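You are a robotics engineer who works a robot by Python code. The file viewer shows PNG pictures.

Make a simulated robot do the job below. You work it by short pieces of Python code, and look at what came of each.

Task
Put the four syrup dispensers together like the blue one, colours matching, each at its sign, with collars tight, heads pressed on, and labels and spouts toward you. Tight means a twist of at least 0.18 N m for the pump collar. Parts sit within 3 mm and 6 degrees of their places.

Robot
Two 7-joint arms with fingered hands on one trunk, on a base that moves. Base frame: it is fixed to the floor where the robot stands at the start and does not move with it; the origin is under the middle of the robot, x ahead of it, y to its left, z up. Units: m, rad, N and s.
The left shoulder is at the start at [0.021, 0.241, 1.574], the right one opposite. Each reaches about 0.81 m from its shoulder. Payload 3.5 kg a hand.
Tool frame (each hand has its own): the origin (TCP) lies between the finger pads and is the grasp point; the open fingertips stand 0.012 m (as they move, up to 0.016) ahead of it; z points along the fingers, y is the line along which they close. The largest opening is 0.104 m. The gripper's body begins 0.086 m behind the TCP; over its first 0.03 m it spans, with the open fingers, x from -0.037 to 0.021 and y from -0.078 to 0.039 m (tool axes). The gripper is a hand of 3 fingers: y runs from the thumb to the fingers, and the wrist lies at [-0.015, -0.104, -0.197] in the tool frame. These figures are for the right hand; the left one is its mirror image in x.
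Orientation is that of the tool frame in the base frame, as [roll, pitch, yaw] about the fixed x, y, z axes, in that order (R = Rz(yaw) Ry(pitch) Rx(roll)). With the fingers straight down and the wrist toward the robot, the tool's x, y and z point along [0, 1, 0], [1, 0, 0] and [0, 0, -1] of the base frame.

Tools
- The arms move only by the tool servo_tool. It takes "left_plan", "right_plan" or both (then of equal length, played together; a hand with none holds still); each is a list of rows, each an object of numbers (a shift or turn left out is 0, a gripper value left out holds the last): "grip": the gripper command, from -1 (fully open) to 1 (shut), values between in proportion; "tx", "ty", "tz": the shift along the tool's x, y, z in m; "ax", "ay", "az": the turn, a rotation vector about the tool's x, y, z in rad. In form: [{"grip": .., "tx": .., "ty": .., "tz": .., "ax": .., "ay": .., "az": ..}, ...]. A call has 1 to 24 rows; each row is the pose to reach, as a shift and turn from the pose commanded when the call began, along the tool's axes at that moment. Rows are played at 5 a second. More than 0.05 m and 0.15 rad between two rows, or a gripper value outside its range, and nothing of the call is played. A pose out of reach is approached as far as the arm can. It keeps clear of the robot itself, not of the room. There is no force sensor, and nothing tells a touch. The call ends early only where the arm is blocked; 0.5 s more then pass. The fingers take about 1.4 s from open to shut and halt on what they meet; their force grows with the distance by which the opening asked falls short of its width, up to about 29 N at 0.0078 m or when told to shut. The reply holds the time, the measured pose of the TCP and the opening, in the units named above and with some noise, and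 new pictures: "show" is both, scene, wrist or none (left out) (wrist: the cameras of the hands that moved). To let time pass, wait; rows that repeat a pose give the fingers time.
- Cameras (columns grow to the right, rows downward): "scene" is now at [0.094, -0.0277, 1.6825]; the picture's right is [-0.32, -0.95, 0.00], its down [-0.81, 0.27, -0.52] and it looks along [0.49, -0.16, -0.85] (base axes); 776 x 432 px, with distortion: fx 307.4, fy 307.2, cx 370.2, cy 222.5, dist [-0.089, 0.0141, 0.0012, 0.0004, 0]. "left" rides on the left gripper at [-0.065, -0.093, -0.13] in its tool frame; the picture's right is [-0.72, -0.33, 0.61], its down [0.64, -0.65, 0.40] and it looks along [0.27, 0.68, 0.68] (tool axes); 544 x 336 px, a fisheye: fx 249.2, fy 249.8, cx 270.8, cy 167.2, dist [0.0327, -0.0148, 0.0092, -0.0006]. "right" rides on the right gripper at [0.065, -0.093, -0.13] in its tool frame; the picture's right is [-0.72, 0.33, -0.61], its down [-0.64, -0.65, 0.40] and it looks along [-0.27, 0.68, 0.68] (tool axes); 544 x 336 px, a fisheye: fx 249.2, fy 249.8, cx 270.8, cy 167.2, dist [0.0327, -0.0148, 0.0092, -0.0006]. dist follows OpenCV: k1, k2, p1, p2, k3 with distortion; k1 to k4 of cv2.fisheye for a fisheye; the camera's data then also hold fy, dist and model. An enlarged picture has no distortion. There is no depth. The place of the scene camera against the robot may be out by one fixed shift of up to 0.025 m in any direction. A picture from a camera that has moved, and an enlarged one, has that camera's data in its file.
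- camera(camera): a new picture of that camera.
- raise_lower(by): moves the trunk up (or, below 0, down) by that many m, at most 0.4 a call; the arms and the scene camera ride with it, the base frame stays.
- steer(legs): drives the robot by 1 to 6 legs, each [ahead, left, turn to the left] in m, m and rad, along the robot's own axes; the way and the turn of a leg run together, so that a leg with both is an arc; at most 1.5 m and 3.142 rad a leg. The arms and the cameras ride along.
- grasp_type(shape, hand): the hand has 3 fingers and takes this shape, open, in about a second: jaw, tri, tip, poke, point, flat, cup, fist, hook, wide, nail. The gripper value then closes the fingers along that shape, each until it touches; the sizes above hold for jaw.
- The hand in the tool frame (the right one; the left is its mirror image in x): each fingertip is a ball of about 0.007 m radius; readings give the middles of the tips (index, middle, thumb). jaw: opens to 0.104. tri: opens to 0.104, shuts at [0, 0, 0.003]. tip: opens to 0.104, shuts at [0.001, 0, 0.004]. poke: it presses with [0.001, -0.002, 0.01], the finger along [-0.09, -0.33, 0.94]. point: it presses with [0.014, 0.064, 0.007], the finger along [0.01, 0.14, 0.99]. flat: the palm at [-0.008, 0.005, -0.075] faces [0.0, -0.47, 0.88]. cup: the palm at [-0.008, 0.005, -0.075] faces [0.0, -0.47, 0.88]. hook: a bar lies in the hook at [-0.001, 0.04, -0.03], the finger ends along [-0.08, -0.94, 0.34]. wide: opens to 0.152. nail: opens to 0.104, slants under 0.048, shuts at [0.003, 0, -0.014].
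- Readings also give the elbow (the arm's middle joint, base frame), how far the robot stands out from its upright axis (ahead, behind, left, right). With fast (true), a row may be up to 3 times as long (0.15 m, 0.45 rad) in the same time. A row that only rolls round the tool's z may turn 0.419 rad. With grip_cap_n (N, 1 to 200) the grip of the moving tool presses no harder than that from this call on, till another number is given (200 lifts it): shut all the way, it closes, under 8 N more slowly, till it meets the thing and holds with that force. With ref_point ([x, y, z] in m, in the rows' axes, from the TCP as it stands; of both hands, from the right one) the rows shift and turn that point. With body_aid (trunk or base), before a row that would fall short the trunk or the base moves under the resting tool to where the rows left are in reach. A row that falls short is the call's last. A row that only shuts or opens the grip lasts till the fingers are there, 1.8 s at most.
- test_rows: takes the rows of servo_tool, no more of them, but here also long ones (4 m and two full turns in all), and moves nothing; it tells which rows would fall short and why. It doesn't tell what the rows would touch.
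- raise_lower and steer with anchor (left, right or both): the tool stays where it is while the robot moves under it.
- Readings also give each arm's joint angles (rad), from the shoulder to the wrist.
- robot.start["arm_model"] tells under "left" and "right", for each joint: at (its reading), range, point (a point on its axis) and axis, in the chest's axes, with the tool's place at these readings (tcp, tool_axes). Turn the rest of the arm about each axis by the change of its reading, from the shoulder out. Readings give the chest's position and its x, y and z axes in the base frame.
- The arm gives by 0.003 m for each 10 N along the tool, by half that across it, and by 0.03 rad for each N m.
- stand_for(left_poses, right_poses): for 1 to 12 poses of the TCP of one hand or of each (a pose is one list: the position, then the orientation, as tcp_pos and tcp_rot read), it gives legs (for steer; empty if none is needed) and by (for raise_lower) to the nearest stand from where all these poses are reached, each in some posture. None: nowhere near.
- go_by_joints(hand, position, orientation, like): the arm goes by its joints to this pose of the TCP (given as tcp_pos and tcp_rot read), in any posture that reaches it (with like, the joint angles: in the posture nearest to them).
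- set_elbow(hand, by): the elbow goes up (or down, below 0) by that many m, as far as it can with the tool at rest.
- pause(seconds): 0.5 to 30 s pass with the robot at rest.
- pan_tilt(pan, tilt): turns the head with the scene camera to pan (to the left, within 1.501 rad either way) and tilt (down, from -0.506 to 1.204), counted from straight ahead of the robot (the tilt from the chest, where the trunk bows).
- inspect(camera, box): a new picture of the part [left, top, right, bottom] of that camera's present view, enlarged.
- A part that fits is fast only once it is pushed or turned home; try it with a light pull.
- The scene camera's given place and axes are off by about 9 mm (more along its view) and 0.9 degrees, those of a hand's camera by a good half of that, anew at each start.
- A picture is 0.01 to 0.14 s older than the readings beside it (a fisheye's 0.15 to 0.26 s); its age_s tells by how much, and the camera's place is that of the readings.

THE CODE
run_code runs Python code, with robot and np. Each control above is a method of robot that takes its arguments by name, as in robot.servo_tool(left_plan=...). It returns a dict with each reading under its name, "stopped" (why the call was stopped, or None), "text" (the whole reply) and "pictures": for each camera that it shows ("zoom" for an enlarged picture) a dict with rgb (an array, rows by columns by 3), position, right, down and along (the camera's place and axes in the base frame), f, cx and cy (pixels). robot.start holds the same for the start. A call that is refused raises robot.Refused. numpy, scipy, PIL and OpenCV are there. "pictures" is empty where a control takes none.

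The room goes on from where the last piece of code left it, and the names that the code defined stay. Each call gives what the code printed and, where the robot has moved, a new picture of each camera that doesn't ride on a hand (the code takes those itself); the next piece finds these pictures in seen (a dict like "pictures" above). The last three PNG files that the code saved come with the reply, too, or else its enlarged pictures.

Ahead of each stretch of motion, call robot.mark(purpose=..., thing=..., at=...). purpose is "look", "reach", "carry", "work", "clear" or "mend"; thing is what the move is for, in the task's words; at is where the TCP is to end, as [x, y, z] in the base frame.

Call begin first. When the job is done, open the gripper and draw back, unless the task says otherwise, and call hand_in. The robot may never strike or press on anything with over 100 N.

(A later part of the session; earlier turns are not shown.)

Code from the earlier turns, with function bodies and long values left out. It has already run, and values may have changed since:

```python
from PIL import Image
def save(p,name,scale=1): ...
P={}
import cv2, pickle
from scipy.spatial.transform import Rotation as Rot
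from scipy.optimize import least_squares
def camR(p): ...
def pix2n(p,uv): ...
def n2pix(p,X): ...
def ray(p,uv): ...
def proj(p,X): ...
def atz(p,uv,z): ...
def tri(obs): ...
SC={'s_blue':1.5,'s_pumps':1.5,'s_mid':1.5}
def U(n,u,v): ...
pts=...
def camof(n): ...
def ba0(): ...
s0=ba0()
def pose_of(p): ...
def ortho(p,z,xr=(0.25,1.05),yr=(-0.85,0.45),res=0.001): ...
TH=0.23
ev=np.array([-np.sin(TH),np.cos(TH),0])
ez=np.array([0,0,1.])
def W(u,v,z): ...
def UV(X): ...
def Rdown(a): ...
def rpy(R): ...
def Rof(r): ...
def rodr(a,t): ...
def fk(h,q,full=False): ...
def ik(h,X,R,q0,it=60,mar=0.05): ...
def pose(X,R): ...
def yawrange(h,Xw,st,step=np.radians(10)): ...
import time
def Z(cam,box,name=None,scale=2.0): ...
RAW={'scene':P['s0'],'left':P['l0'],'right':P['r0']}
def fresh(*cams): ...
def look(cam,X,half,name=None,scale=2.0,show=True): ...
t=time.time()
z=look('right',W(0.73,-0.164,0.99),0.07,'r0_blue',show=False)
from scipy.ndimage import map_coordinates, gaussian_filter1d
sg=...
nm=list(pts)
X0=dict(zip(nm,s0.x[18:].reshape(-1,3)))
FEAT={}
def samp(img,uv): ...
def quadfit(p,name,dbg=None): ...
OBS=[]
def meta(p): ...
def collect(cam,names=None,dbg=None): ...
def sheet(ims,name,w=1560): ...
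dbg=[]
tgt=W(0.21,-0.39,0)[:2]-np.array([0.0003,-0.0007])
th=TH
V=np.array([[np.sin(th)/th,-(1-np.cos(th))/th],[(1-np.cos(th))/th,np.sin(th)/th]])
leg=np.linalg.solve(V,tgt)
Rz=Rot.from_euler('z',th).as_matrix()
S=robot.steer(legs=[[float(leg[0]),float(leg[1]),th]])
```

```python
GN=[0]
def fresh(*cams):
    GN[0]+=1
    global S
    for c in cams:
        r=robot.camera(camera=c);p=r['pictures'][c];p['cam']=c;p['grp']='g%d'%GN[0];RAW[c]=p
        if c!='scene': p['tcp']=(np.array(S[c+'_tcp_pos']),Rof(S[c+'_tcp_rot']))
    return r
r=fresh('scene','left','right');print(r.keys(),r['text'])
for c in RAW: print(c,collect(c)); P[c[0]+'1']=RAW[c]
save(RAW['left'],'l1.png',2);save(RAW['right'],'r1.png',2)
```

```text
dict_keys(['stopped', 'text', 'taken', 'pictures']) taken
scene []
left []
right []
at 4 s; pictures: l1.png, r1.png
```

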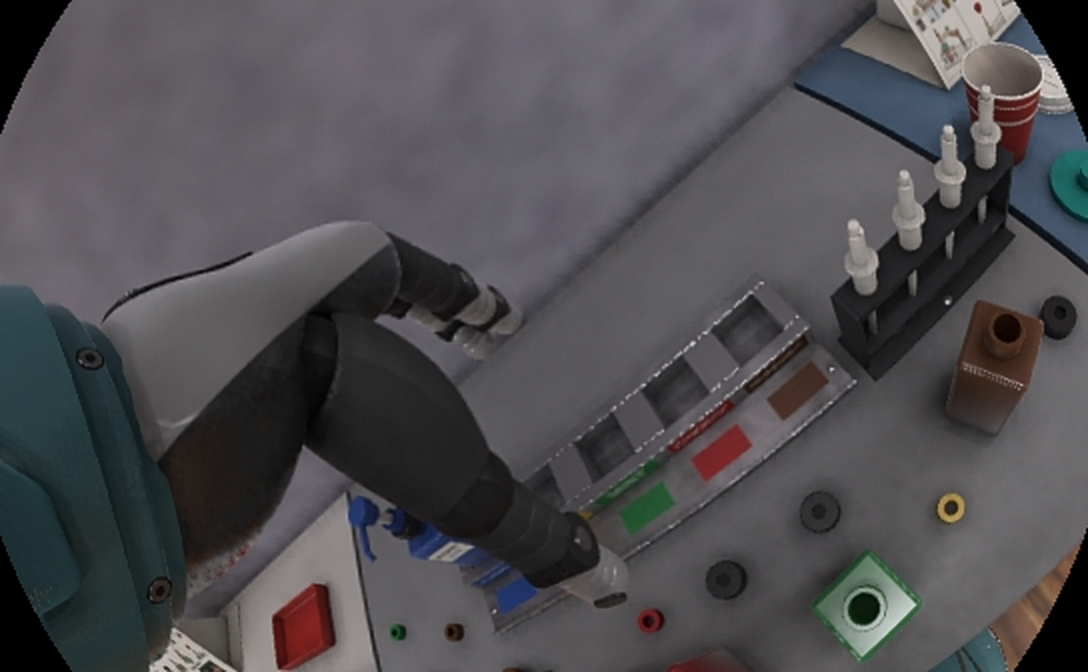

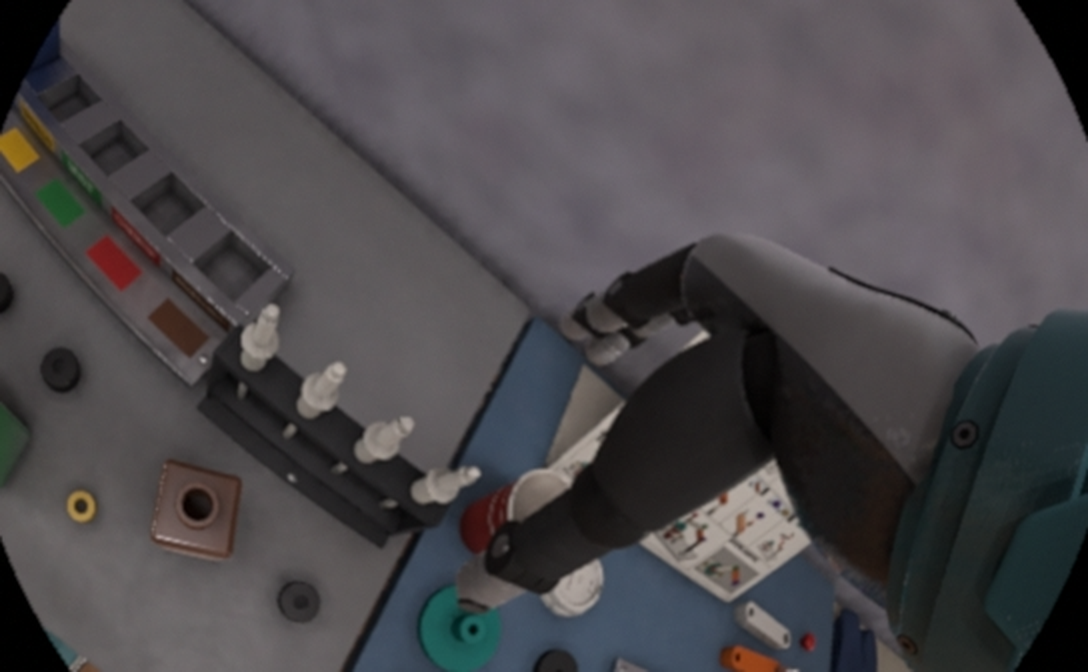

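```python
for c in['left','right']:
    print(c,meta(RAW[c]))
    for i in range(5): print(i,proj(RAW[c],FEAT['patch%d'%i].mean(0))*2+.5)
print(meta(RAW['scene']))
dbg=[]
for c in ['left','right']: print(c,collect(c,['patch2','patch3','patch4'],dbg=dbg))
sheet(dbg,'dbg.png')
```

```text
left {'position': array([ 0.5566, -0.4072,  1.3218]), 'right': array([-0.1605, -0.773 , -0.6138]), 'down': array([-0.7783,  0.4814, -0.4029]), 'along': array([ 0.6069,  0.4131, -0.6789]), 'f': 249.2, 'cx': 270.8, 'cy': 167.2, 'fy': 249.8, 'dist': array([ 0.0327, -0.0148,  0.0092, -0.0006]), 'model': 'fisheye', 'age_s': 0.214, 'cam': 'left', 'grp': 'g1', 'tcp': (array([ 0.6322, -0.3232,  1.1925]), array([[-0.2204,  0.9754, -0.0008],
       [ 0.9754,  0.2204,  0.0008],
       [ 0.001 , -0.0006, -1.    ]]))}
0 [[523.2648 582.6663]]
1 [[585.1251 543.0233]]
2 [[654.6858 494.7146]]
3 [[729.3155 438.1697]]
4 [[804.5315 375.6579]]
right {'position': array([ 0.6248, -0.5832,  1.3098]), 'right': array([ 0.4778, -0.6296,  0.6126]), 'down': array([-0.4951, -0.7691, -0.4041]), 'along': array([ 0.7256, -0.1103, -0.6792]), 'f': 249.2, 'cx': 270.8, 'cy': 167.2, 'fy': 249.8, 'dist': array([ 0.0327, -0.0148,  0.0092, -0.0006]), 'model': 'fisheye', 'age_s': 0.257, 'cam': 'right', 'grp': 'g1', 'tcp': (array([ 0.7307, -0.6257,  1.1803]), array([[-0.2214,  0.9752, -0.001 ],
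       [ 0.9752,  0.2214,  0.0018],
       [ 0.002 , -0.0006, -1.    ]]))}
0 [[ -8.8484 102.9168]]
1 [[ 27.7753 149.8717]]
2 [[ 72.9602 203.5842]]
3 [[128.4202 263.8969]]
4 [[194.7984 329.1798]]
{'position': array([ 0.3847, -0.3414,  1.6825]), 'right': array([-0.0995, -0.995 , -0.0005]), 'down': array([-0.8501,  0.0853, -0.5196]), 'along': array([ 0.5171, -0.0513, -0.8544]), 'f': 307.4, 'cx': 370.2, 'cy': 222.5, 'fy': 307.2, 'dist': array([-0.089 ,  0.0141,  0.0012,  0.0004,  0.    ]), 'model': 'radial', 'age_s': 0.116, 'cam': 'scene', 'grp': 'g1'}
left []
right []
at 4 s; pictures: dbg.png
```

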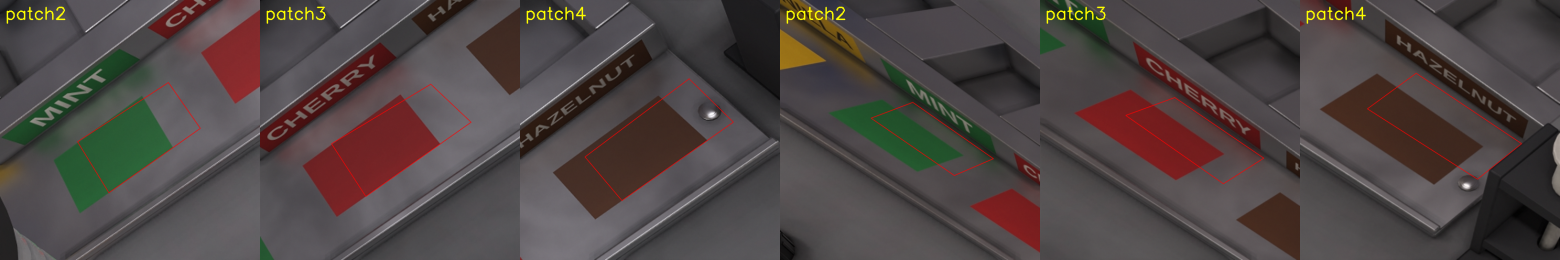

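```python
import inspect as _ins
SEARCH=[0.025]
_qf=quadfit
def quadfit2(p,name,dbg=None):
    # coarse shift by colour blob, then the fine fit
    Xq=FEAT[name];q=proj(p,Xq);img=p['rgb'];f=img.astype(np.float32)
    if name[:5]=='label': sc=(f[...,0]+f[...,1])/2
    else:
        d=np.array([(-.6,-.2,.8),(.6,.25,-.8),(-.6,.8,-.2),(.8,-.42,-.38),(.75,-.1,-.65)][int(name[-1])],np.float32);d-=d.mean();sc=(f-f.mean(-1,keepdims=True))@d
    mpp=np.linalg.norm(Xq.mean(0)-p['position'])/p['f'];rg=int(SEARCH[0]/mpp)
    m=np.zeros(img.shape[:2],np.uint8);cv2.fillPoly(m,[q.astype(np.int32)],1)
    if m.sum()<100: return None
    k=np.ones((13,13),np.uint8);inn=m-cv2.erode(m,k);out=cv2.dilate(m,k)-m
    T=(inn/inn.sum()-out/out.sum()).astype(np.float32)
    big=cv2.copyMakeBorder(sc,rg,rg,rg,rg,cv2.BORDER_REPLICATE);res=cv2.matchTemplate(big,T,cv2.TM_CCORR)
    j=np.unravel_index(res.argmax(),res.shape);p2=dict(p);p2['cx']=p['cx']+j[1]-rg;p2['cy']=p['cy']+j[0]-rg
    return _qf(p2,name,dbg)
def collect(cam,names=None,dbg=None):
    got=[]
    for n in names or FEAT:
        Xq=FEAT[n];c=Xq.mean(0);uv=proj(RAW[cam],Xq);H,Wd=RAW[cam]['rgb'].shape[:2]
        if uv.min()<2 or uv[:,0].max()>Wd-2 or uv[:,1].max()>H-2: continue
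        nrm=np.cross(Xq[3]-Xq[0],Xq[1]-Xq[0]);nrm/=np.linalg.norm(nrm);d=RAW[cam]['position']-c
        if nrm@d/np.linalg.norm(d)<0.25: continue
        z=look(cam,c,0.048+SEARCH[0])
        if z is None: continue
        q=quadfit2(z,n,dbg)
        if q is not None:
            got.append(n)
            for k in range(4): OBS.append((n+'_%d'%k,meta(z),q[k]))
    return got
dbg=[]
for c in ['left','right']: print(c,collect(c,dbg=dbg))
sheet(dbg,'dbg.png')
```

```text
left ['patch2', 'sign2', 'patch3', 'sign3', 'patch4', 'sign4', 'label0']
right []
at 4 s; pictures: dbg.png
```

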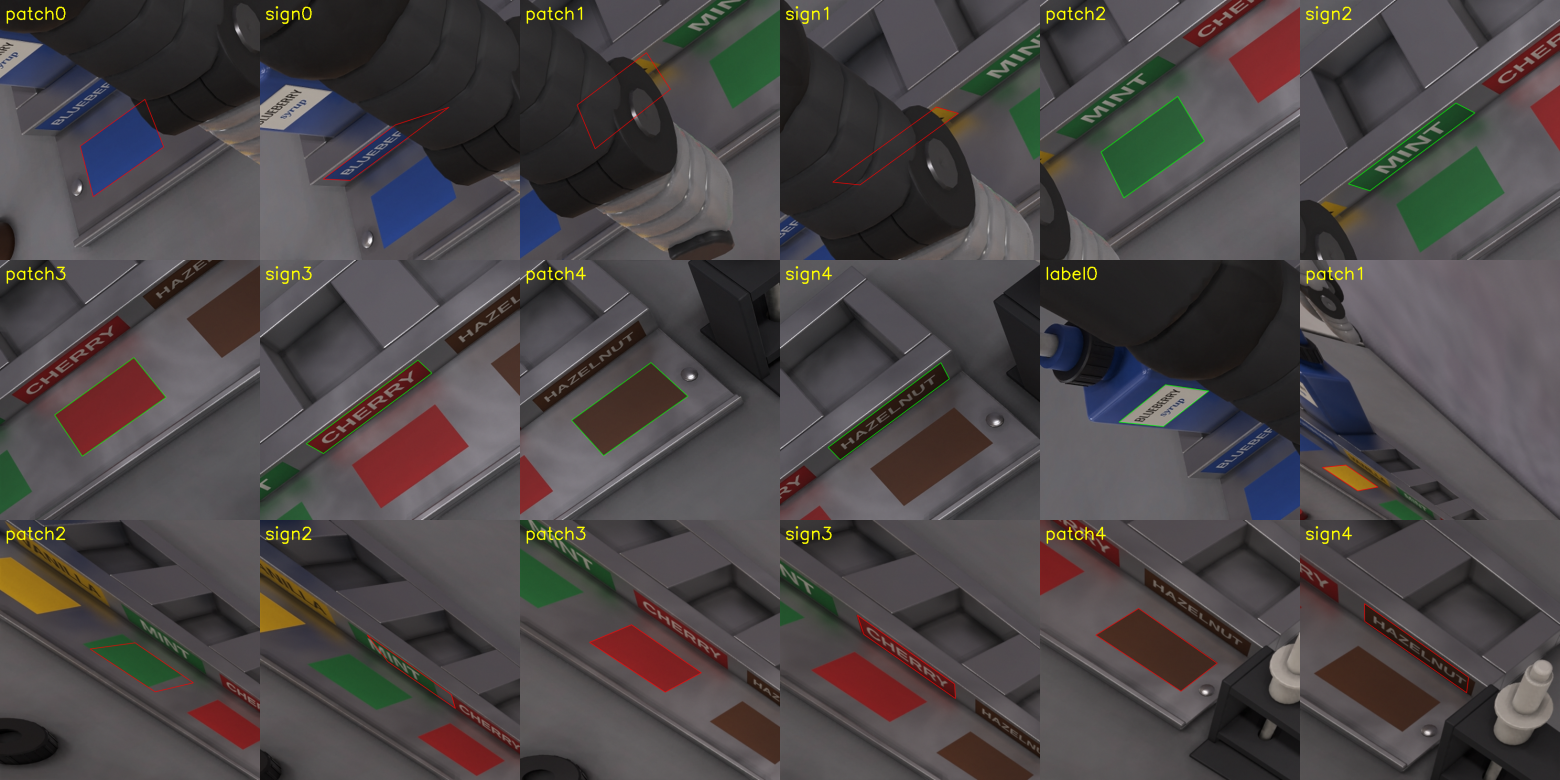

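```python
from scipy.sparse import lil_matrix
RK0=np.array([0.652,-0.368,0.23,0.102,0.8236,0.062,0.029,0.030,0.853,0.827,0.083, 0.049,0.204,0.044,0.936,0.898,0.0])
def rackpts(k):
    u0,v0,th,pitch,zp,pw,pd,su,szt,szb,sw,lu,lv,lw,lzt,lzb,la=k
    O=W(u0,v0,0);a=np.array([np.cos(th),np.sin(th),0]);b=np.array([-a[1],a[0],0]);F={}
    for i in range(5):
        c=O+(2-i)*pitch*b
        F['patch%d'%i]=np.array([c+s*pd/2*a+t*pw/2*b+zp*ez for s,t in[(1,1),(1,-1),(-1,-1),(-1,1)]])
        F['sign%d'%i]=np.array([c+su*a+t*sw/2*b+z*ez for z,t in[(szt,1),(szt,-1),(szb,-1),(szb,1)]])
    b2=np.array([-np.sin(th+la),np.cos(th+la),0])
    F['label0']=np.array([O+lu*a+lv*b+t*lw/2*b2+z*ez for z,t in[(lzt,1),(lzt,-1),(lzb,-1),(lzb,1)]])
    return F
CAL={c:np.zeros(6) for c in('scene','left','right')};GRP={};RK=RK0.copy();EXTRA={}
def corr(o,R,c,g):
    R2=R@Rot.from_rotvec(c[3:]).as_matrix();o2=o+R@c[:3]
    if g is not None: o2=o2+g[:3];R2=Rot.from_rotvec(g[3:]).as_matrix()@R2
    return o2,R2
def pose_of(p,use_g=True):
    return corr(np.array(p['position']),camR(p),CAL[p['cam']],GRP.get((p['cam'],p.get('grp'))) if use_g else None)
def BA(verbose=True,sp=0.0005,sr=0.0012):
    global RK
    gs=sorted({(m['cam'],m['grp']) for n,m,uv in OBS});gi={g:i for i,g in enumerate(gs)};cn=['scene','left','right']
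    ex=sorted({n for n,m,uv in OBS if n.split('_')[0] not in FEAT})
    gm={};D=[];G=[];N=[]
    for n,m,uv in OBS:
        g=(m['cam'],m['grp']);gm[g]=(np.array(m['position']),camR(m));D.append(pix2n(m,uv)[0]);G.append(gi[g]);N.append(n)
    D=np.array(D);G=np.array(G);nk=len(RK)
    sig=np.array([0.0006 if n in ex else 0.0004 for n in N])[:,None]
    for n in ex:
        if n not in EXTRA: EXTRA[n]=tri([(m,uv) for k,m,uv in OBS if k==n])[0]
    def f(x):
        k=x[:nk];c=x[nk:nk+18].reshape(3,6);gg=x[nk+18:nk+18+6*len(gs)].reshape(-1,6);E=x[nk+18+6*len(gs):].reshape(-1,3)
        F=rackpts(k);Xd={n+'_%d'%j:F[n][j] for n in F for j in range(4)};Xd.update(zip(ex,E))
        X=np.array([Xd[n] for n in N]);ps=[corr(*gm[g],c[cn.index(g[0])],gg[i]) for i,g in enumerate(gs)]
        o=np.array([p[0] for p in ps])[G];R=np.array([p[1] for p in ps])[G]
        v=np.einsum('ni,nij->nj',X-o,R);v/=np.linalg.norm(v,axis=1)[:,None]
        e=((v-D)/sig);e=e/np.sqrt(np.sqrt(1+(e**2).sum(1,keepdims=True)/2))
        return np.r_[e.ravel()*0.5,c[0,:3]/0.016,c[0,3:]/0.009,c[1:,:3].ravel()/0.003,c[1:,3:].ravel()/0.006,gg[:,:3].ravel()/sp,gg[:,3:].ravel()/sr]
    x0=np.r_[RK,np.ravel([CAL[c] for c in cn]),np.ravel([GRP.get(g,np.zeros(6)) for g in gs]),np.ravel([EXTRA[n] for n in ex])]
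    s=least_squares(f,x0,x_scale=0.001,max_nfev=30);x=s.x
    RK=x[:nk];FEAT.update(rackpts(RK))
    for i,c in enumerate(cn): CAL[c]=x[nk+6*i:nk+6*i+6]
    for i,g in enumerate(gs): GRP[g]=x[nk+18+6*i:nk+24+6*i]
    for n,E in zip(ex,x[nk+18+6*len(gs):].reshape(-1,3)): EXTRA[n]=E
    if verbose:
        sd=np.sqrt(np.diag(np.linalg.pinv(s.jac.T@s.jac)))
        print('rms',np.sqrt(np.mean((s.fun[:3*len(N)]*2)**2)),'rack',RK,'sd',sd[:5]*1000)
        for i,c in enumerate(cn): print(c,np.round(CAL[c]*1000,1),'sd',np.round(sd[nk+6*i:nk+6*i+6]*1000,1))
        if verbose>1:
            for g in gs: print(g,np.round(GRP[g]*1000,1))
    return s
s=BA(2)
SEARCH[0]=0.012
print(collect('right'));s=BA(2)
```

```text
rms 0.1502282231678058 rack [ 0.6348 -0.362   0.2341  0.098   0.8433  0.06    0.03    0.0297  0.8699  0.8461  0.0799  0.0469  0.196   0.042   0.9509  0.9149 -0.0001] sd [2.4095 2.1693 2.6734 0.2904 2.9672]
scene [-9.6 17.5 -6.4 -7.6 -3.2 -4.7] sd [5.7 5.7 3.2 5.2 5.2 3.2]
left [ 3.5 -2.2 -1.8  5.6  4.4 -3.5] sd [2.4 2.3 2.1 2.4 3.2 2.1]
right [-3.1 -3.2 -1.1  6.4 -4.1 -5.2] sd [2.3 2.5 2.2 3.8 2.8 2.7]
('left', 'g0') [ 0.1  0.   0.  -0.1 -0.3  0.3]
('left', 'g1') [-0.1 -0.1 -0.  -0.2  0.2 -0.4]
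('right', 'g0') [ 0.   0.1  0.   0.  -0.   0.4]
('scene', 'g0') [-0.   0.  -0.   0.   0.1  0.1]
['patch2', 'sign2', 'patch3', 'sign3', 'patch4', 'sign4']
rms 0.20128771129339393 rack [ 0.6341 -0.3634  0.2311  0.0981  0.8415  0.0601  0.03    0.0298  0.8681  0.8443  0.08    0.047   0.1962  0.0421  0.9492  0.9131 -0.0001] sd [2.1842 1.9425 2.2012 0.2221 2.6918]
scene [-9.6 17.5 -6.3 -8.5 -2.  -2.5] sd [5.7 5.7 3.1 5.2 5.2 2.9]
left [ 4.7 -2.1 -1.7  6.3  6.1 -1.3] sd [2.3 2.2 2.1 2.3 3.1 1.9]
right [-2.4 -4.3 -1.1  2.5 -5.1 -4.5] sd [2.2 2.4 2.2 3.2 1.9 2.3]
('left', 'g0') [ 0.2  0.1  0.1  0.3 -0.7  0.5]
('left', 'g1') [-0.1 -0.3 -0.1 -0.7  0.5 -0.8]
('right', 'g0') [-0.2 -0.1 -0.2 -0.7  0.9 -0. ]
('right', 'g1') [ 0.1  0.2  0.3  0.9 -0.6  0.3]
('scene', 'g0') [-0.   0.  -0.   0.1  0.1  0.1]
at 4 s; pictures: 116_zoom.png, 117_zoom.png, 118_zoom.png
```

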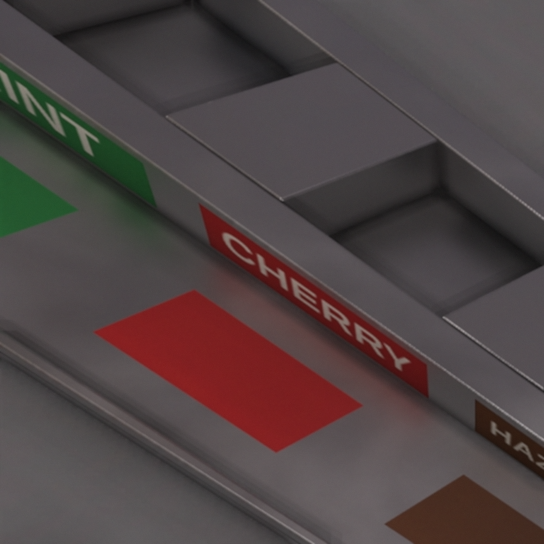

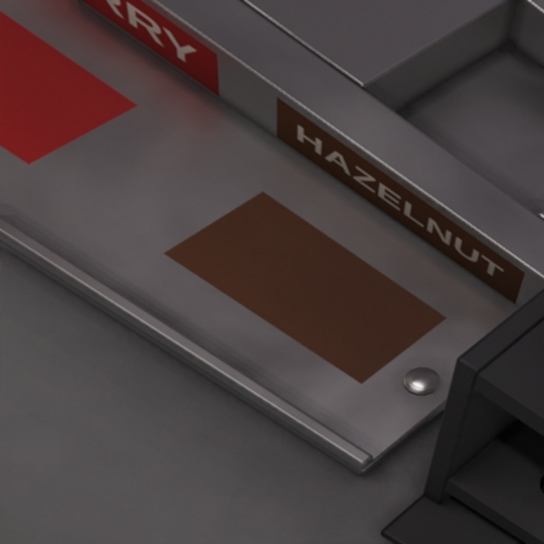

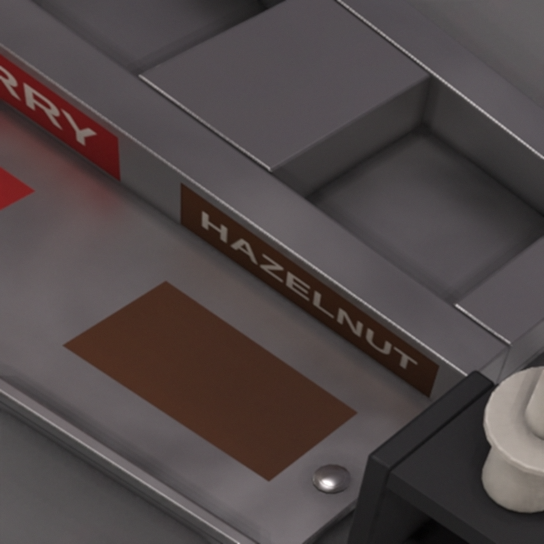

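```python
for n in P:
    if P[n].get('grp') is None: P[n]['grp']='g0'
for k,v in pts.items():
    X,e=tri([U(*o) for o in v]); X0[k]=X; print(k,UV(X),np.round(np.array(e)*1000,1))
ims=[]
for c,n,X,h in [('left','l1_pumps',W(0.65,-0.72,0.97),0.11),('right','r1_pumps',W(0.65,-0.72,0.97),0.11),('scene','s1_pumps',W(0.65,-0.72,0.97),0.10)]:
    look(c,X,h,n)
```

```text
screwL [ 0.6277 -0.1273  0.8425] [0.6 0.5 0.4]
screwR [ 0.6269 -0.5984  0.8429] [0.3 0.5 0.5]
mouthG [ 0.4348 -0.503   0.9862] [0.1 0.7 0.6]
mouthR [ 0.436  -0.3504  0.9862] [0.2 0.3 0.5]
mouthY [ 0.4477 -0.2336  0.987 ] [0.1 0.1]
mouthB [ 0.5065 -0.6846  0.9869] [0. 0.]
ringY [ 0.4523 -0.6     0.8497] [0.1 0.1]
ringB [ 0.6291 -0.0504  0.8485] [0.5 0.7 0.3]
blue_fl [ 0.62   -0.1375  0.8407] [0.5 0.7 0.3]
blue_fr [ 0.6198 -0.1972  0.8413] [0.1 0.6 0.6]
blue_br [ 0.6475 -0.1968  0.8414] [0.4 0.7 0.3]
blue_bl [ 0.648  -0.1373  0.8415] [0.3 0.7 0.5]
red_fl [ 0.6188 -0.4314  0.8427] [0.2 0.4 0.3]
red_fr [ 0.6199 -0.4913  0.8418] [0.7 0.7 0.3]
red_br [ 0.6486 -0.4915  0.8414] [0.5 0.5 0.3]
red_bl [ 0.649  -0.4322  0.8402] [0.6 1.1 0.6]
lab_tl [ 0.6815 -0.146   0.9484] [0.3 0.2 0.1]
lab_tr [ 0.6805 -0.1884  0.9496] [0.3 0.5 0.7]
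lab_br [ 0.6816 -0.1883  0.9125] [0.3 0.4 0.1]
lab_bl [ 0.6813 -0.1459  0.9124] [0.1 0.1 0.1]
mint_tl [ 0.4505 -0.4718  0.944 ] [0.3 0.1 0.3]
mint_br [ 0.4092 -0.479   0.9083] [0.5 0.4 0.6]
pV_fl [ 0.6819 -0.2361  0.8698] [0.4 0.7 0.3]
pV_fr [ 0.6817 -0.2949  0.8698] [0.1 0.2 0.2]
pV_br [ 0.7363 -0.2941  0.8713] [0.4 0.3 0.2]
pV_bl [ 0.7368 -0.2363  0.8704] [0.4 0.3 0.4]
pH_fl [ 0.6832 -0.5302  0.8694] [1.1 1.2 0.7]
pH_fr [ 0.6806 -0.5883  0.8714] [0.  0.4 0.4]
pH_br [ 0.7364 -0.5878  0.8724] [0.5 0.3 0.7]
pH_bl [ 0.7375 -0.5308  0.8702] [0.4 0.5 0.3]
headBlue [ 0.7096 -0.1675  1.0506] [0.2 0.2]
at 4 s; pictures: l1_pumps.png, r1_pumps.png, s1_pumps.png
```

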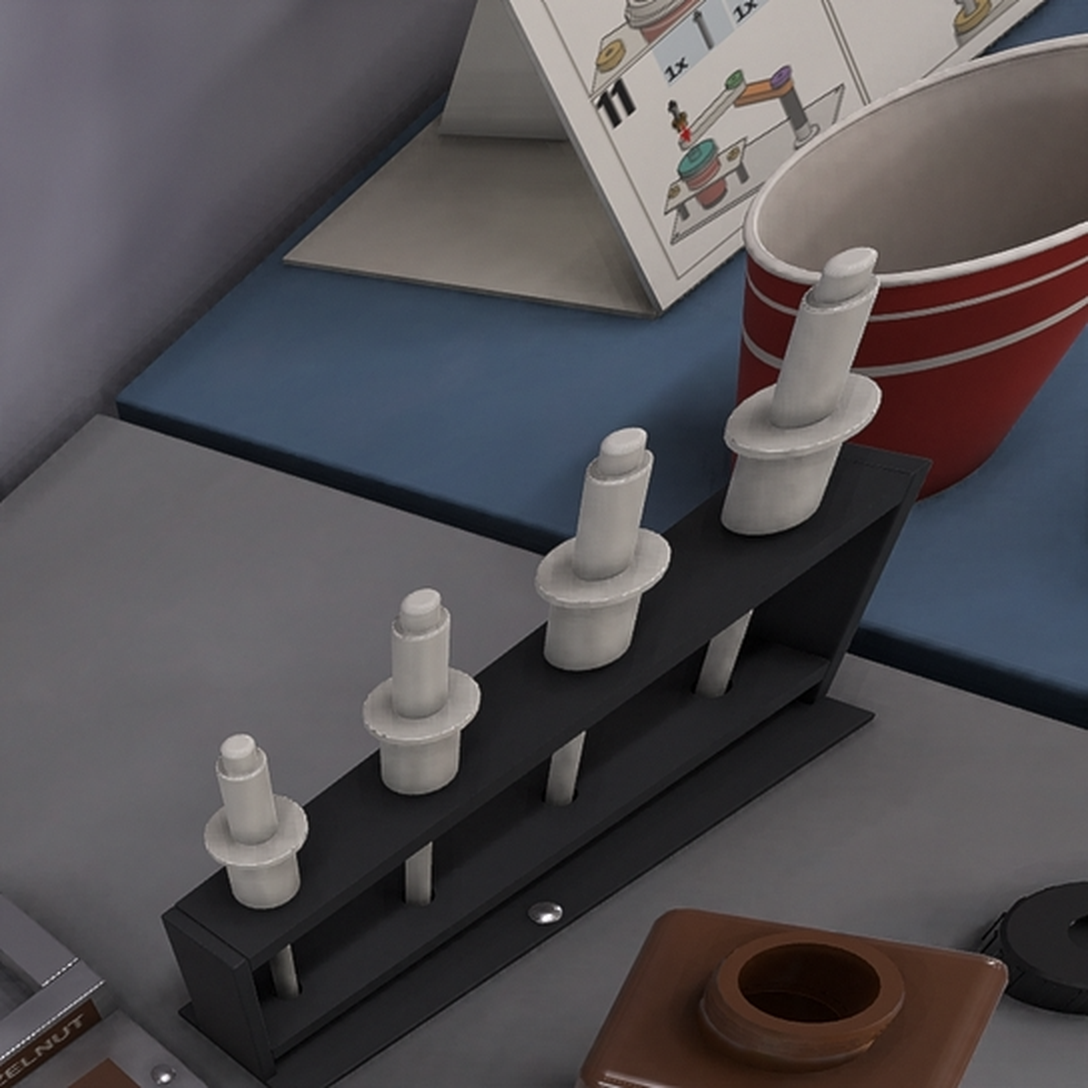

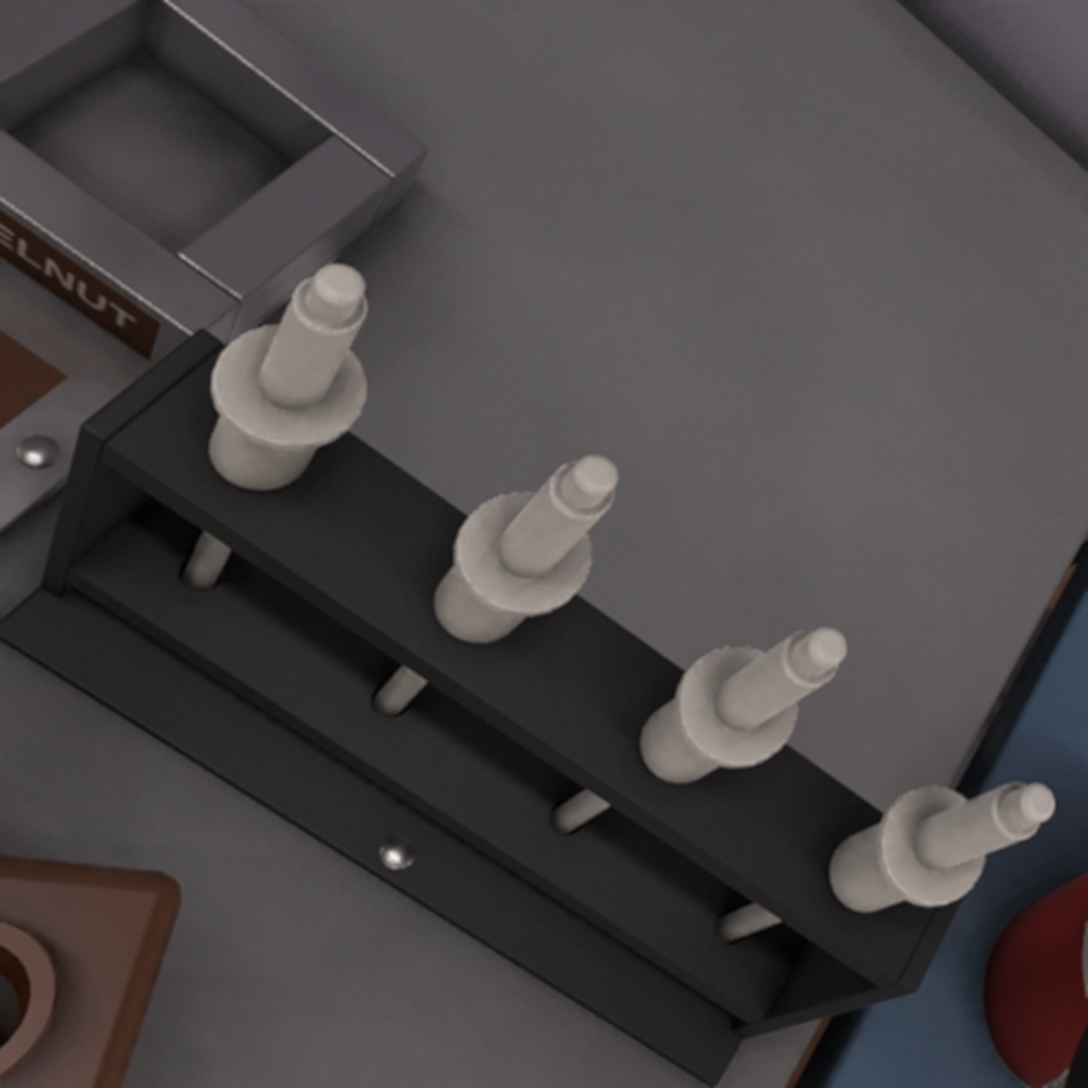

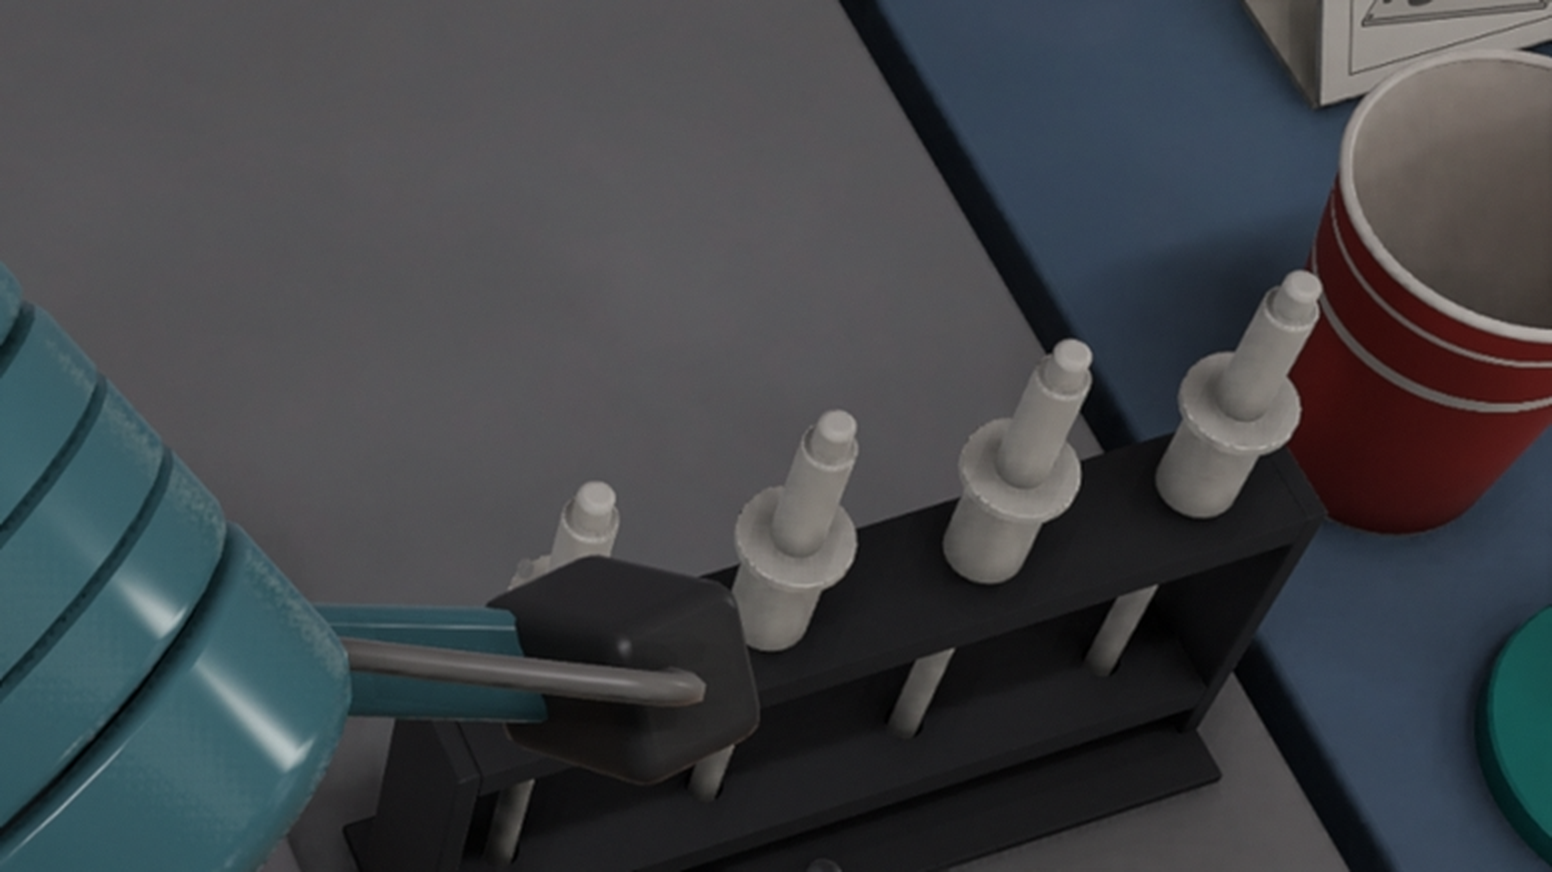

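```python
def frame(a):
    a=a/np.linalg.norm(a);e1=np.cross([0,1,0],a);e1/=np.linalg.norm(e1);return e1,np.cross(a,e1),a
def rev_edges(o,C,A,cyls,holes=(),n=48,ns=8):
    """cyls: (r,z0,z1,flags) flags: t top rim, b bottom rim, s sides; holes: (r,z). returns points, tangents, visible"""
    e1,e2,a=frame(A);B=np.array([e1,e2,a]);ol=B@(o-C);rho=np.hypot(ol[0],ol[1]);ph=np.arctan2(ol[1],ol[0])
    t=np.linspace(0,2*np.pi,n,endpoint=False);X=[];T=[]
    def circ(r,z): X.append(np.c_[r*np.cos(t),r*np.sin(t),np.full(n,z)]);T.append(np.c_[-np.sin(t),np.cos(t),np.zeros(n)])
    for r,z0,z1,fl in cyls:
        if 't' in fl: circ(r,z1)
        if 'b' in fl: circ(r,z0)
        if 's' in fl:
            for s in(1,-1):
                an=ph+s*np.arccos(min(1,r/rho));zz=np.linspace(z0,z1,ns+2)[1:-1]
                X.append(np.c_[np.full(ns,r*np.cos(an)),np.full(ns,r*np.sin(an)),zz]);T.append(np.tile([0,0,1.],(ns,1)))
    nh=sum(len(x) for x in X)
    for r,z in holes: circ(r,z)
    X=np.vstack(X);T=np.vstack(T);vis=np.ones(len(X),bool);D=ol-X
    for r,z0,z1,fl in cyls:
        rr=r-0.00015;aa=(D[:,:2]**2).sum(1);bb=(X[:,:2]*D[:,:2]).sum(1);cc=(X[:,:2]**2).sum(1)-rr*rr;di=bb*bb-aa*cc;sq=np.sqrt(np.maximum(di,0))
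        t0,t1=(-bb-sq)/aa,(-bb+sq)/aa;s0_,s1_=(z0+.0001-X[:,2])/D[:,2],(z1-.0001-X[:,2])/D[:,2]
        lo=np.maximum(np.maximum(t0,np.minimum(s0_,s1_)),0);hi=np.minimum(t1,np.maximum(s0_,s1_));vis&=~((di>0)&(hi>lo+1e-6))
    return X@B+C,T@B,vis
def gradim(p):
    if 'lg' not in p:
        p['lg']=cv2.GaussianBlur(np.sqrt(p['rgb'].astype(np.float32)+4)*12,(0,0),0.9)
    return p['lg']
def efit(model,x0,pics,prior=None,rgs=(0.003,0.0015,0.0008,0.0005),thr=0.8,name=None,crop=True,masks=None,scale=None):
    """model(x,o)->X,T,vis. rgs in metres"""
    x=np.array(x0,float);x0=x.copy();prior=np.full(len(x),0.02) if prior is None else np.array(prior,float)
    PO=[pose_of(p) for p in pics]
    for rgm in rgs:
        M=[]
        for ip,(p,(o,R)) in enumerate(zip(pics,PO)):
            X,T,vis=model(x,o);uv=n2pix(p,(X-o)@R);u2=n2pix(p,(X+T*1e-4-o)@R);tt=u2-uv;tt/=np.linalg.norm(tt,axis=1)[:,None]+1e-12;nn=np.c_[tt[:,1],-tt[:,0]]
            ppm=p['f']/np.median(((X-o)@R)[:,2]);rg=max(2.0,rgm*ppm);H,Wd=p['rgb'].shape[:2]
            vis=vis&(uv[:,0]>3)&(uv[:,1]>3)&(uv[:,0]<Wd-4)&(uv[:,1]<H-4)
            mk=p.get('mask')
            if mk is not None: vis&=~mk[np.clip(uv[:,1].astype(int),0,H-1),np.clip(uv[:,0].astype(int),0,Wd-1)]
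            s=np.arange(-rg-2,rg+2.01,.33);pr=0
            for dt in(-1.5,0,1.5): pr=pr+samp(gradim(p),(uv+dt*tt)[:,None]+s[None,:,None]*nn[:,None])/3
            g=np.linalg.norm(gaussian_filter1d(pr,2,axis=1,order=1)*3,axis=2)
            pk=np.zeros_like(g);pk[:,1:-1]=np.where((g[:,1:-1]>g[:,:-2])&(g[:,1:-1]>=g[:,2:]),g[:,1:-1],0)
            j=(np.sqrt(pk)*np.exp(-.5*(s/rg)**2)*(abs(s)<=rg)).argmax(1);gg=pk[np.arange(len(j)),j];vis&=gg>thr
            M.append((np.where(vis)[0],uv+s[j][:,None]*nn,nn,np.minimum(1,gg/(4*thr))**.5,ppm))
        def f(x):
            r=[]
            for p,(o,R),(i,e,nn,w,ppm) in zip(pics,PO,M):
                X=model(x,o)[0][i];d=((n2pix(p,(X-o)@R)-e[i])*nn[i]).sum(1) if len(i) else np.zeros(0)
                sg=max(0.7,rgm*ppm/4);d=d/sg;r.append(w[i]*np.sign(d)*np.sqrt(np.log1p(d*d)))
            return np.r_[np.concatenate(r),(x-x0)/prior*2]
        sol=least_squares(f,x,x_scale=np.minimum(prior,0.001) if scale is None else scale,max_nfev=25);x=sol.x
    efit.sd=2*np.sqrt(np.diag(np.linalg.pinv(sol.jac.T@sol.jac)));efit.n=[len(m[0]) for m in M]
    if name is not None:
        ims=[overlay(p,model(x,o),crop) for p,(o,R) in zip(pics,PO)]
        if isinstance(name,list): name+=ims
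        else: sheet(ims,name+'.png')
    return x
OVH=[500]
def overlay(p,XTV,crop=True,col=(0,255,0)):
    X,T,vis=XTV;uv=proj(p,X);H,Wd=p['rgb'].shape[:2]
    if crop:
        c=(uv.min(0)+uv.max(0))/2;h=(uv.max(0)-uv.min(0)).max()*.62+6
    else: c=np.array([Wd/2,H/2]);h=H/2
    k=OVH[0]/(2*h);A=np.array([[k,0,OVH[0]/2-k*c[0]],[0,k,OVH[0]/2-k*c[1]]])
    im=cv2.warpAffine((255*(p['rgb']/255.)**.75).astype(np.uint8),A,(OVH[0],OVH[0]),flags=cv2.INTER_CUBIC)
    for q in (uv@A[:,:2].T+A[:,2])[vis]:
        if np.abs(q).max()<5000: cv2.circle(im,(int(q[0]*16),int(q[1]*16)),18,col,-1,cv2.LINE_AA,4)
    return im
tips={'l1_pumps':[(239,746),(422,601),(625,440),(851,262)],'r1_pumps':[(340,285),(596,476),(826,647),(1038,803)],'s1_pumps':[(596,498),(837,425),(1072,354),(1301,286)],'s0_pumps':[(620,425),(814,338),(1001,254),(1184,172)]}
PT=[]
for i in range(4):
    X,e=tri([U(n,*tips[n][i]) for n in('l1_pumps','r1_pumps','s0_pumps')]);PT.append(X);print(UV(X),np.round(np.array(e)*1000,1))
for nme,a in dict(flange=[(256,829),(289,384),(578,586)],bodybot=[(265,887),(260,448),(546,704)],lowhole=[(287,992),(202,570),None],step=[(243,769),(330,300),(612,457)],screw=[(545,912),(397,854),None]).items():
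    print(nme,UV(tri([U(n,*q) for n,q in zip(('l1_pumps','r1_pumps','s0_pumps'),a) if q])[0]))
```

```text
[ 0.62   -0.6518  1.0305] [0.3 0.1 0.2]
[ 0.6198 -0.7068  1.0309] [0.4 0.2 0.3]
[ 0.6195 -0.7612  1.0315] [0.5 0.2 0.4]
[ 0.6196 -0.8163  1.0314] [0.5 0.1 0.5]
flange [ 0.6192 -0.6514  0.9864]
bodybot [ 0.6193 -0.651   0.9507]
lowhole [ 0.6199 -0.6507  0.8638]
step [ 0.6195 -0.651   1.0222]
screw [ 0.596  -0.7335  0.842 ]
at 4 s; pictures: none, as the robot has not moved
```

```python
def pump_cyl(d):
    rt,ht,rs,hs,rf,tf,rb,hb,rtube=d
    return [(rt,hs,ht,'s'),(rs,0,hs,'ts'),(rf,-tf,0,'tb'),(rb,-hb,-tf,'bs'),(rtube,-hb-.085,-hb-.04,'s')]
def m_pumps(x,o):
    L=[rev_edges(o,W(x[0],x[1]-i*x[2],x[3]),ez,pump_cyl(x[4:])) for i in range(4)]
    return tuple(np.concatenate([l[k] for l in L]) for k in range(3))
x=efit(m_pumps,[0.6195,-0.6515,0.055,0.9864,0.004,0.045,0.006,0.036,0.0135,0.003,0.0095,0.036,0.0035],[P[n] for n in('l1_pumps','r1_pumps','s0_pumps')],rgs=(0.0015,0.001,0.0006,0.0004),name='f1');print(x*1000,efit.sd*1000)
PD=x[4:].copy()
def m_blue(x,o):
    return rev_edges(o,W(x[0],x[1],0),ez,[(x[2],x[4],x[3],'tbs'),(x[5],x[6],x[4],'bs'),(0.006,x[8],x[6],'s'),(x[7],x[9],x[8],'tbs'),(x[10],x[11],x[9],'tbs'),(x[12],x[13],x[11],'bs')])
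x=efit(m_blue,[0.7096,-0.1675,0.0165,1.0506,1.039,0.012,1.029,0.012,1.007,0.995,0.019,0.977,0.0145,0.968],[P[n] for n in('l0_blue','r0_blue','s0_blue')],rgs=(0.003,0.002,0.001,0.0006,0.0004),name='f2');print(x*1000,efit.sd*1000)
```

```text
[ 619.7345 -651.4477   54.9105  985.9965    4.035    44.9985    6.1101   36.7231   13.2326    2.1355    9.3224   35.5225    3.5801] [ 0.044   0.041   0.0267  0.0973  0.0631 20.      0.0362  0.115   0.0369  0.1438  0.0545  0.1581  0.0745]
[ 709.234  -167.2642   15.8808 1050.9764 1041.3918   11.8781 1031.4227   11.9322 1010.5855  997.469    18.5664  980.1533   13.8084  967.3935] [0.091  0.0265 0.0422 0.0993 0.1049 0.0844 0.1227 0.0434 0.0919 0.1087 0.0555 0.1308 0.0979 0.1867]
at 4 s; pictures: f1.png, f2.png
```

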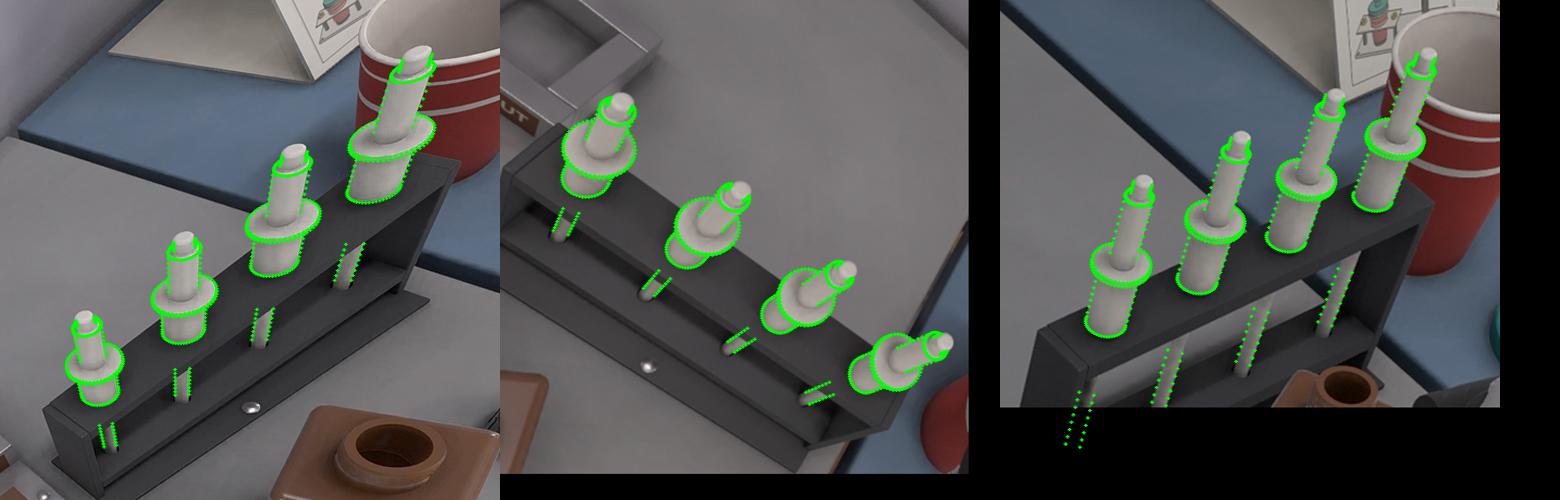

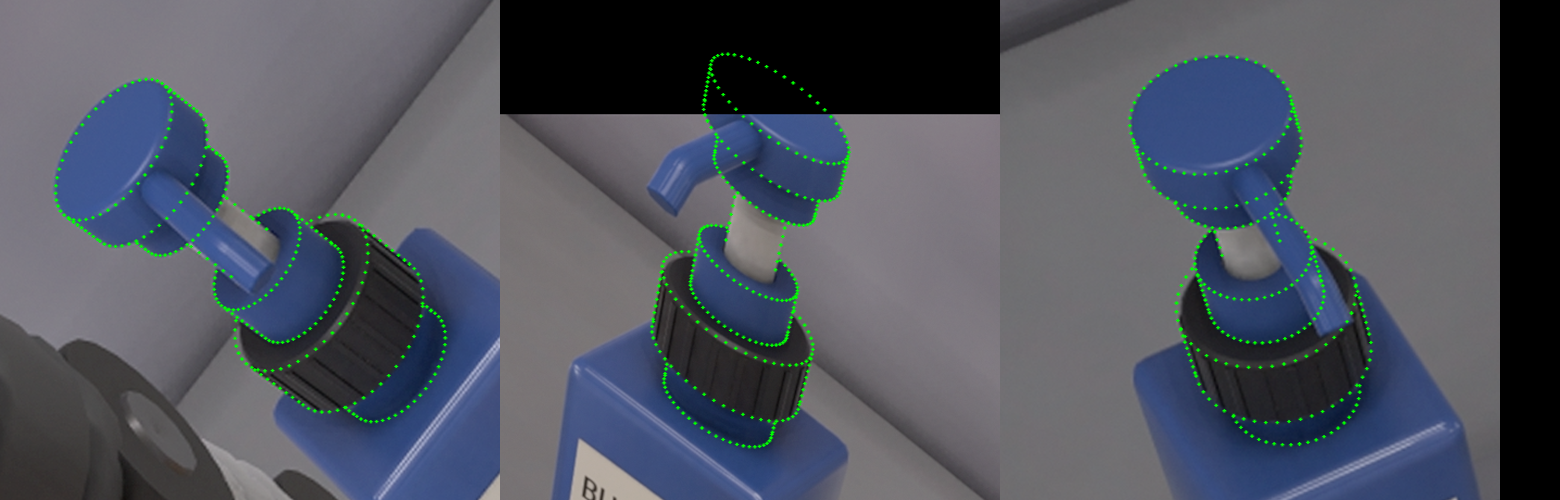

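```python
def lines(segs,n=14,m=.1):
    X=[];T=[]
    for a,b in segs:
        t=np.linspace(m,1-m,n)[:,None];X.append(a+(b-a)*t);T.append(np.tile((b-a)/np.linalg.norm(b-a),(n,1)))
    X=np.vstack(X);return X,np.vstack(T),np.ones(len(X),bool)
def cat(*L): return tuple(np.concatenate([l[k] for l in L]) for k in range(3))
def m_pocket(x,o):
    c=[W(x[0]+s*x[3],x[1]+t*x[4],x[2]) for s,t in[(1,1),(1,-1),(-1,-1),(-1,1)]]
    return lines([(c[k],c[(k+1)%4]) for k in range(4)])
pp=[look('left',W(0.709,-0.5595,0.87),0.05),look('right',W(0.709,-0.5595,0.87),0.05),P['s_pumps']]
print(efit(m_pocket,[0.709,-0.5595,0.8705,0.029,0.029],pp,rgs=(0.002,0.001,0.0006),name='f1')*1000)
def bottle_edges(o,C,yaw,hw=0.0275,H=0.127,A=None,neck=True,Rb=None):
    # C bottom centre; rounded vertical edges (radius rr)
    if Rb is None: Rb=Rot.from_euler('z',yaw).as_matrix()
    ol=Rb.T@(o-C);rr=0.003;segs=[];vis=[]
    cs=[np.array([s*(hw-rr),t*(hw-rr),0]) for s,t in[(1,1),(-1,1),(-1,-1),(1,-1)]];ns=[np.array(n,float) for n in[(0,1,0),(-1,0,0),(0,-1,0),(1,0,0)]]
    fv=[n@ol>hw for n in ns]
    for k in range(4):
        a,b,n=cs[k],cs[(k+1)%4],ns[k]
        # top edge silhouette (far faces), bottom edge (near faces)
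        d=ol-(a+(H-rr)*ez);w=n*(d@ez)-ez*(d@n);w/=np.linalg.norm(w)
        segs.append((a+(H-rr)*ez+rr*w,b+(H-rr)*ez+rr*w));vis.append(not fv[k])
        d=ol-(a+rr*ez);w=n*(d@ez)-ez*(d@n);w/=np.linalg.norm(w)
        segs.append((a+rr*ez+rr*w,b+rr*ez+rr*w));vis.append(fv[k])
        d=ol-a;w=np.array([-d[1],d[0],0]);w/=np.linalg.norm(w);w*=np.sign(w@a)
        segs.append((a+rr*w+rr*ez,a+rr*w+(H-rr)*ez));vis.append(fv[k]!=fv[k-1])
    X,T,v=lines(segs);v=np.repeat(vis,14)
    E=(X@Rb.T+C,T@Rb.T,v)
    if neck: E=cat(E,rev_edges(o,C,Rb[:,2],[(0.0138,H,BH[0],'t')],holes=[(BH[1],BH[0])]))
    return E
BH=[0.149,0.0105]
def m_bot(x,o):
    BH[:]=x[6:8];return bottle_edges(o,W(x[0],x[1],x[2]),x[3]+TH,x[4],x[5])
gp=[P['s_mid'],P['l_right'],P['r_rack2'],look('left',W(0.435,-0.503,0.96),0.05)]
x=efit(m_bot,[0.4348,-0.503,0.838,np.radians(100),0.0275,0.127,0.1485,0.0105],gp,prior=[.01,.01,.01,.2,.01,.01,.01,.01],name='f2');print(x,np.degrees(x[3]))
```

```text
[ 708.9684 -559.7481  871.3258   29.3885   29.3693]
[ 0.4354 -0.5033  0.8352  1.7407  0.0266  0.1285  0.1506  0.0101] 99.73760167848243
at 4 s; pictures: f1.png, f2.png
```

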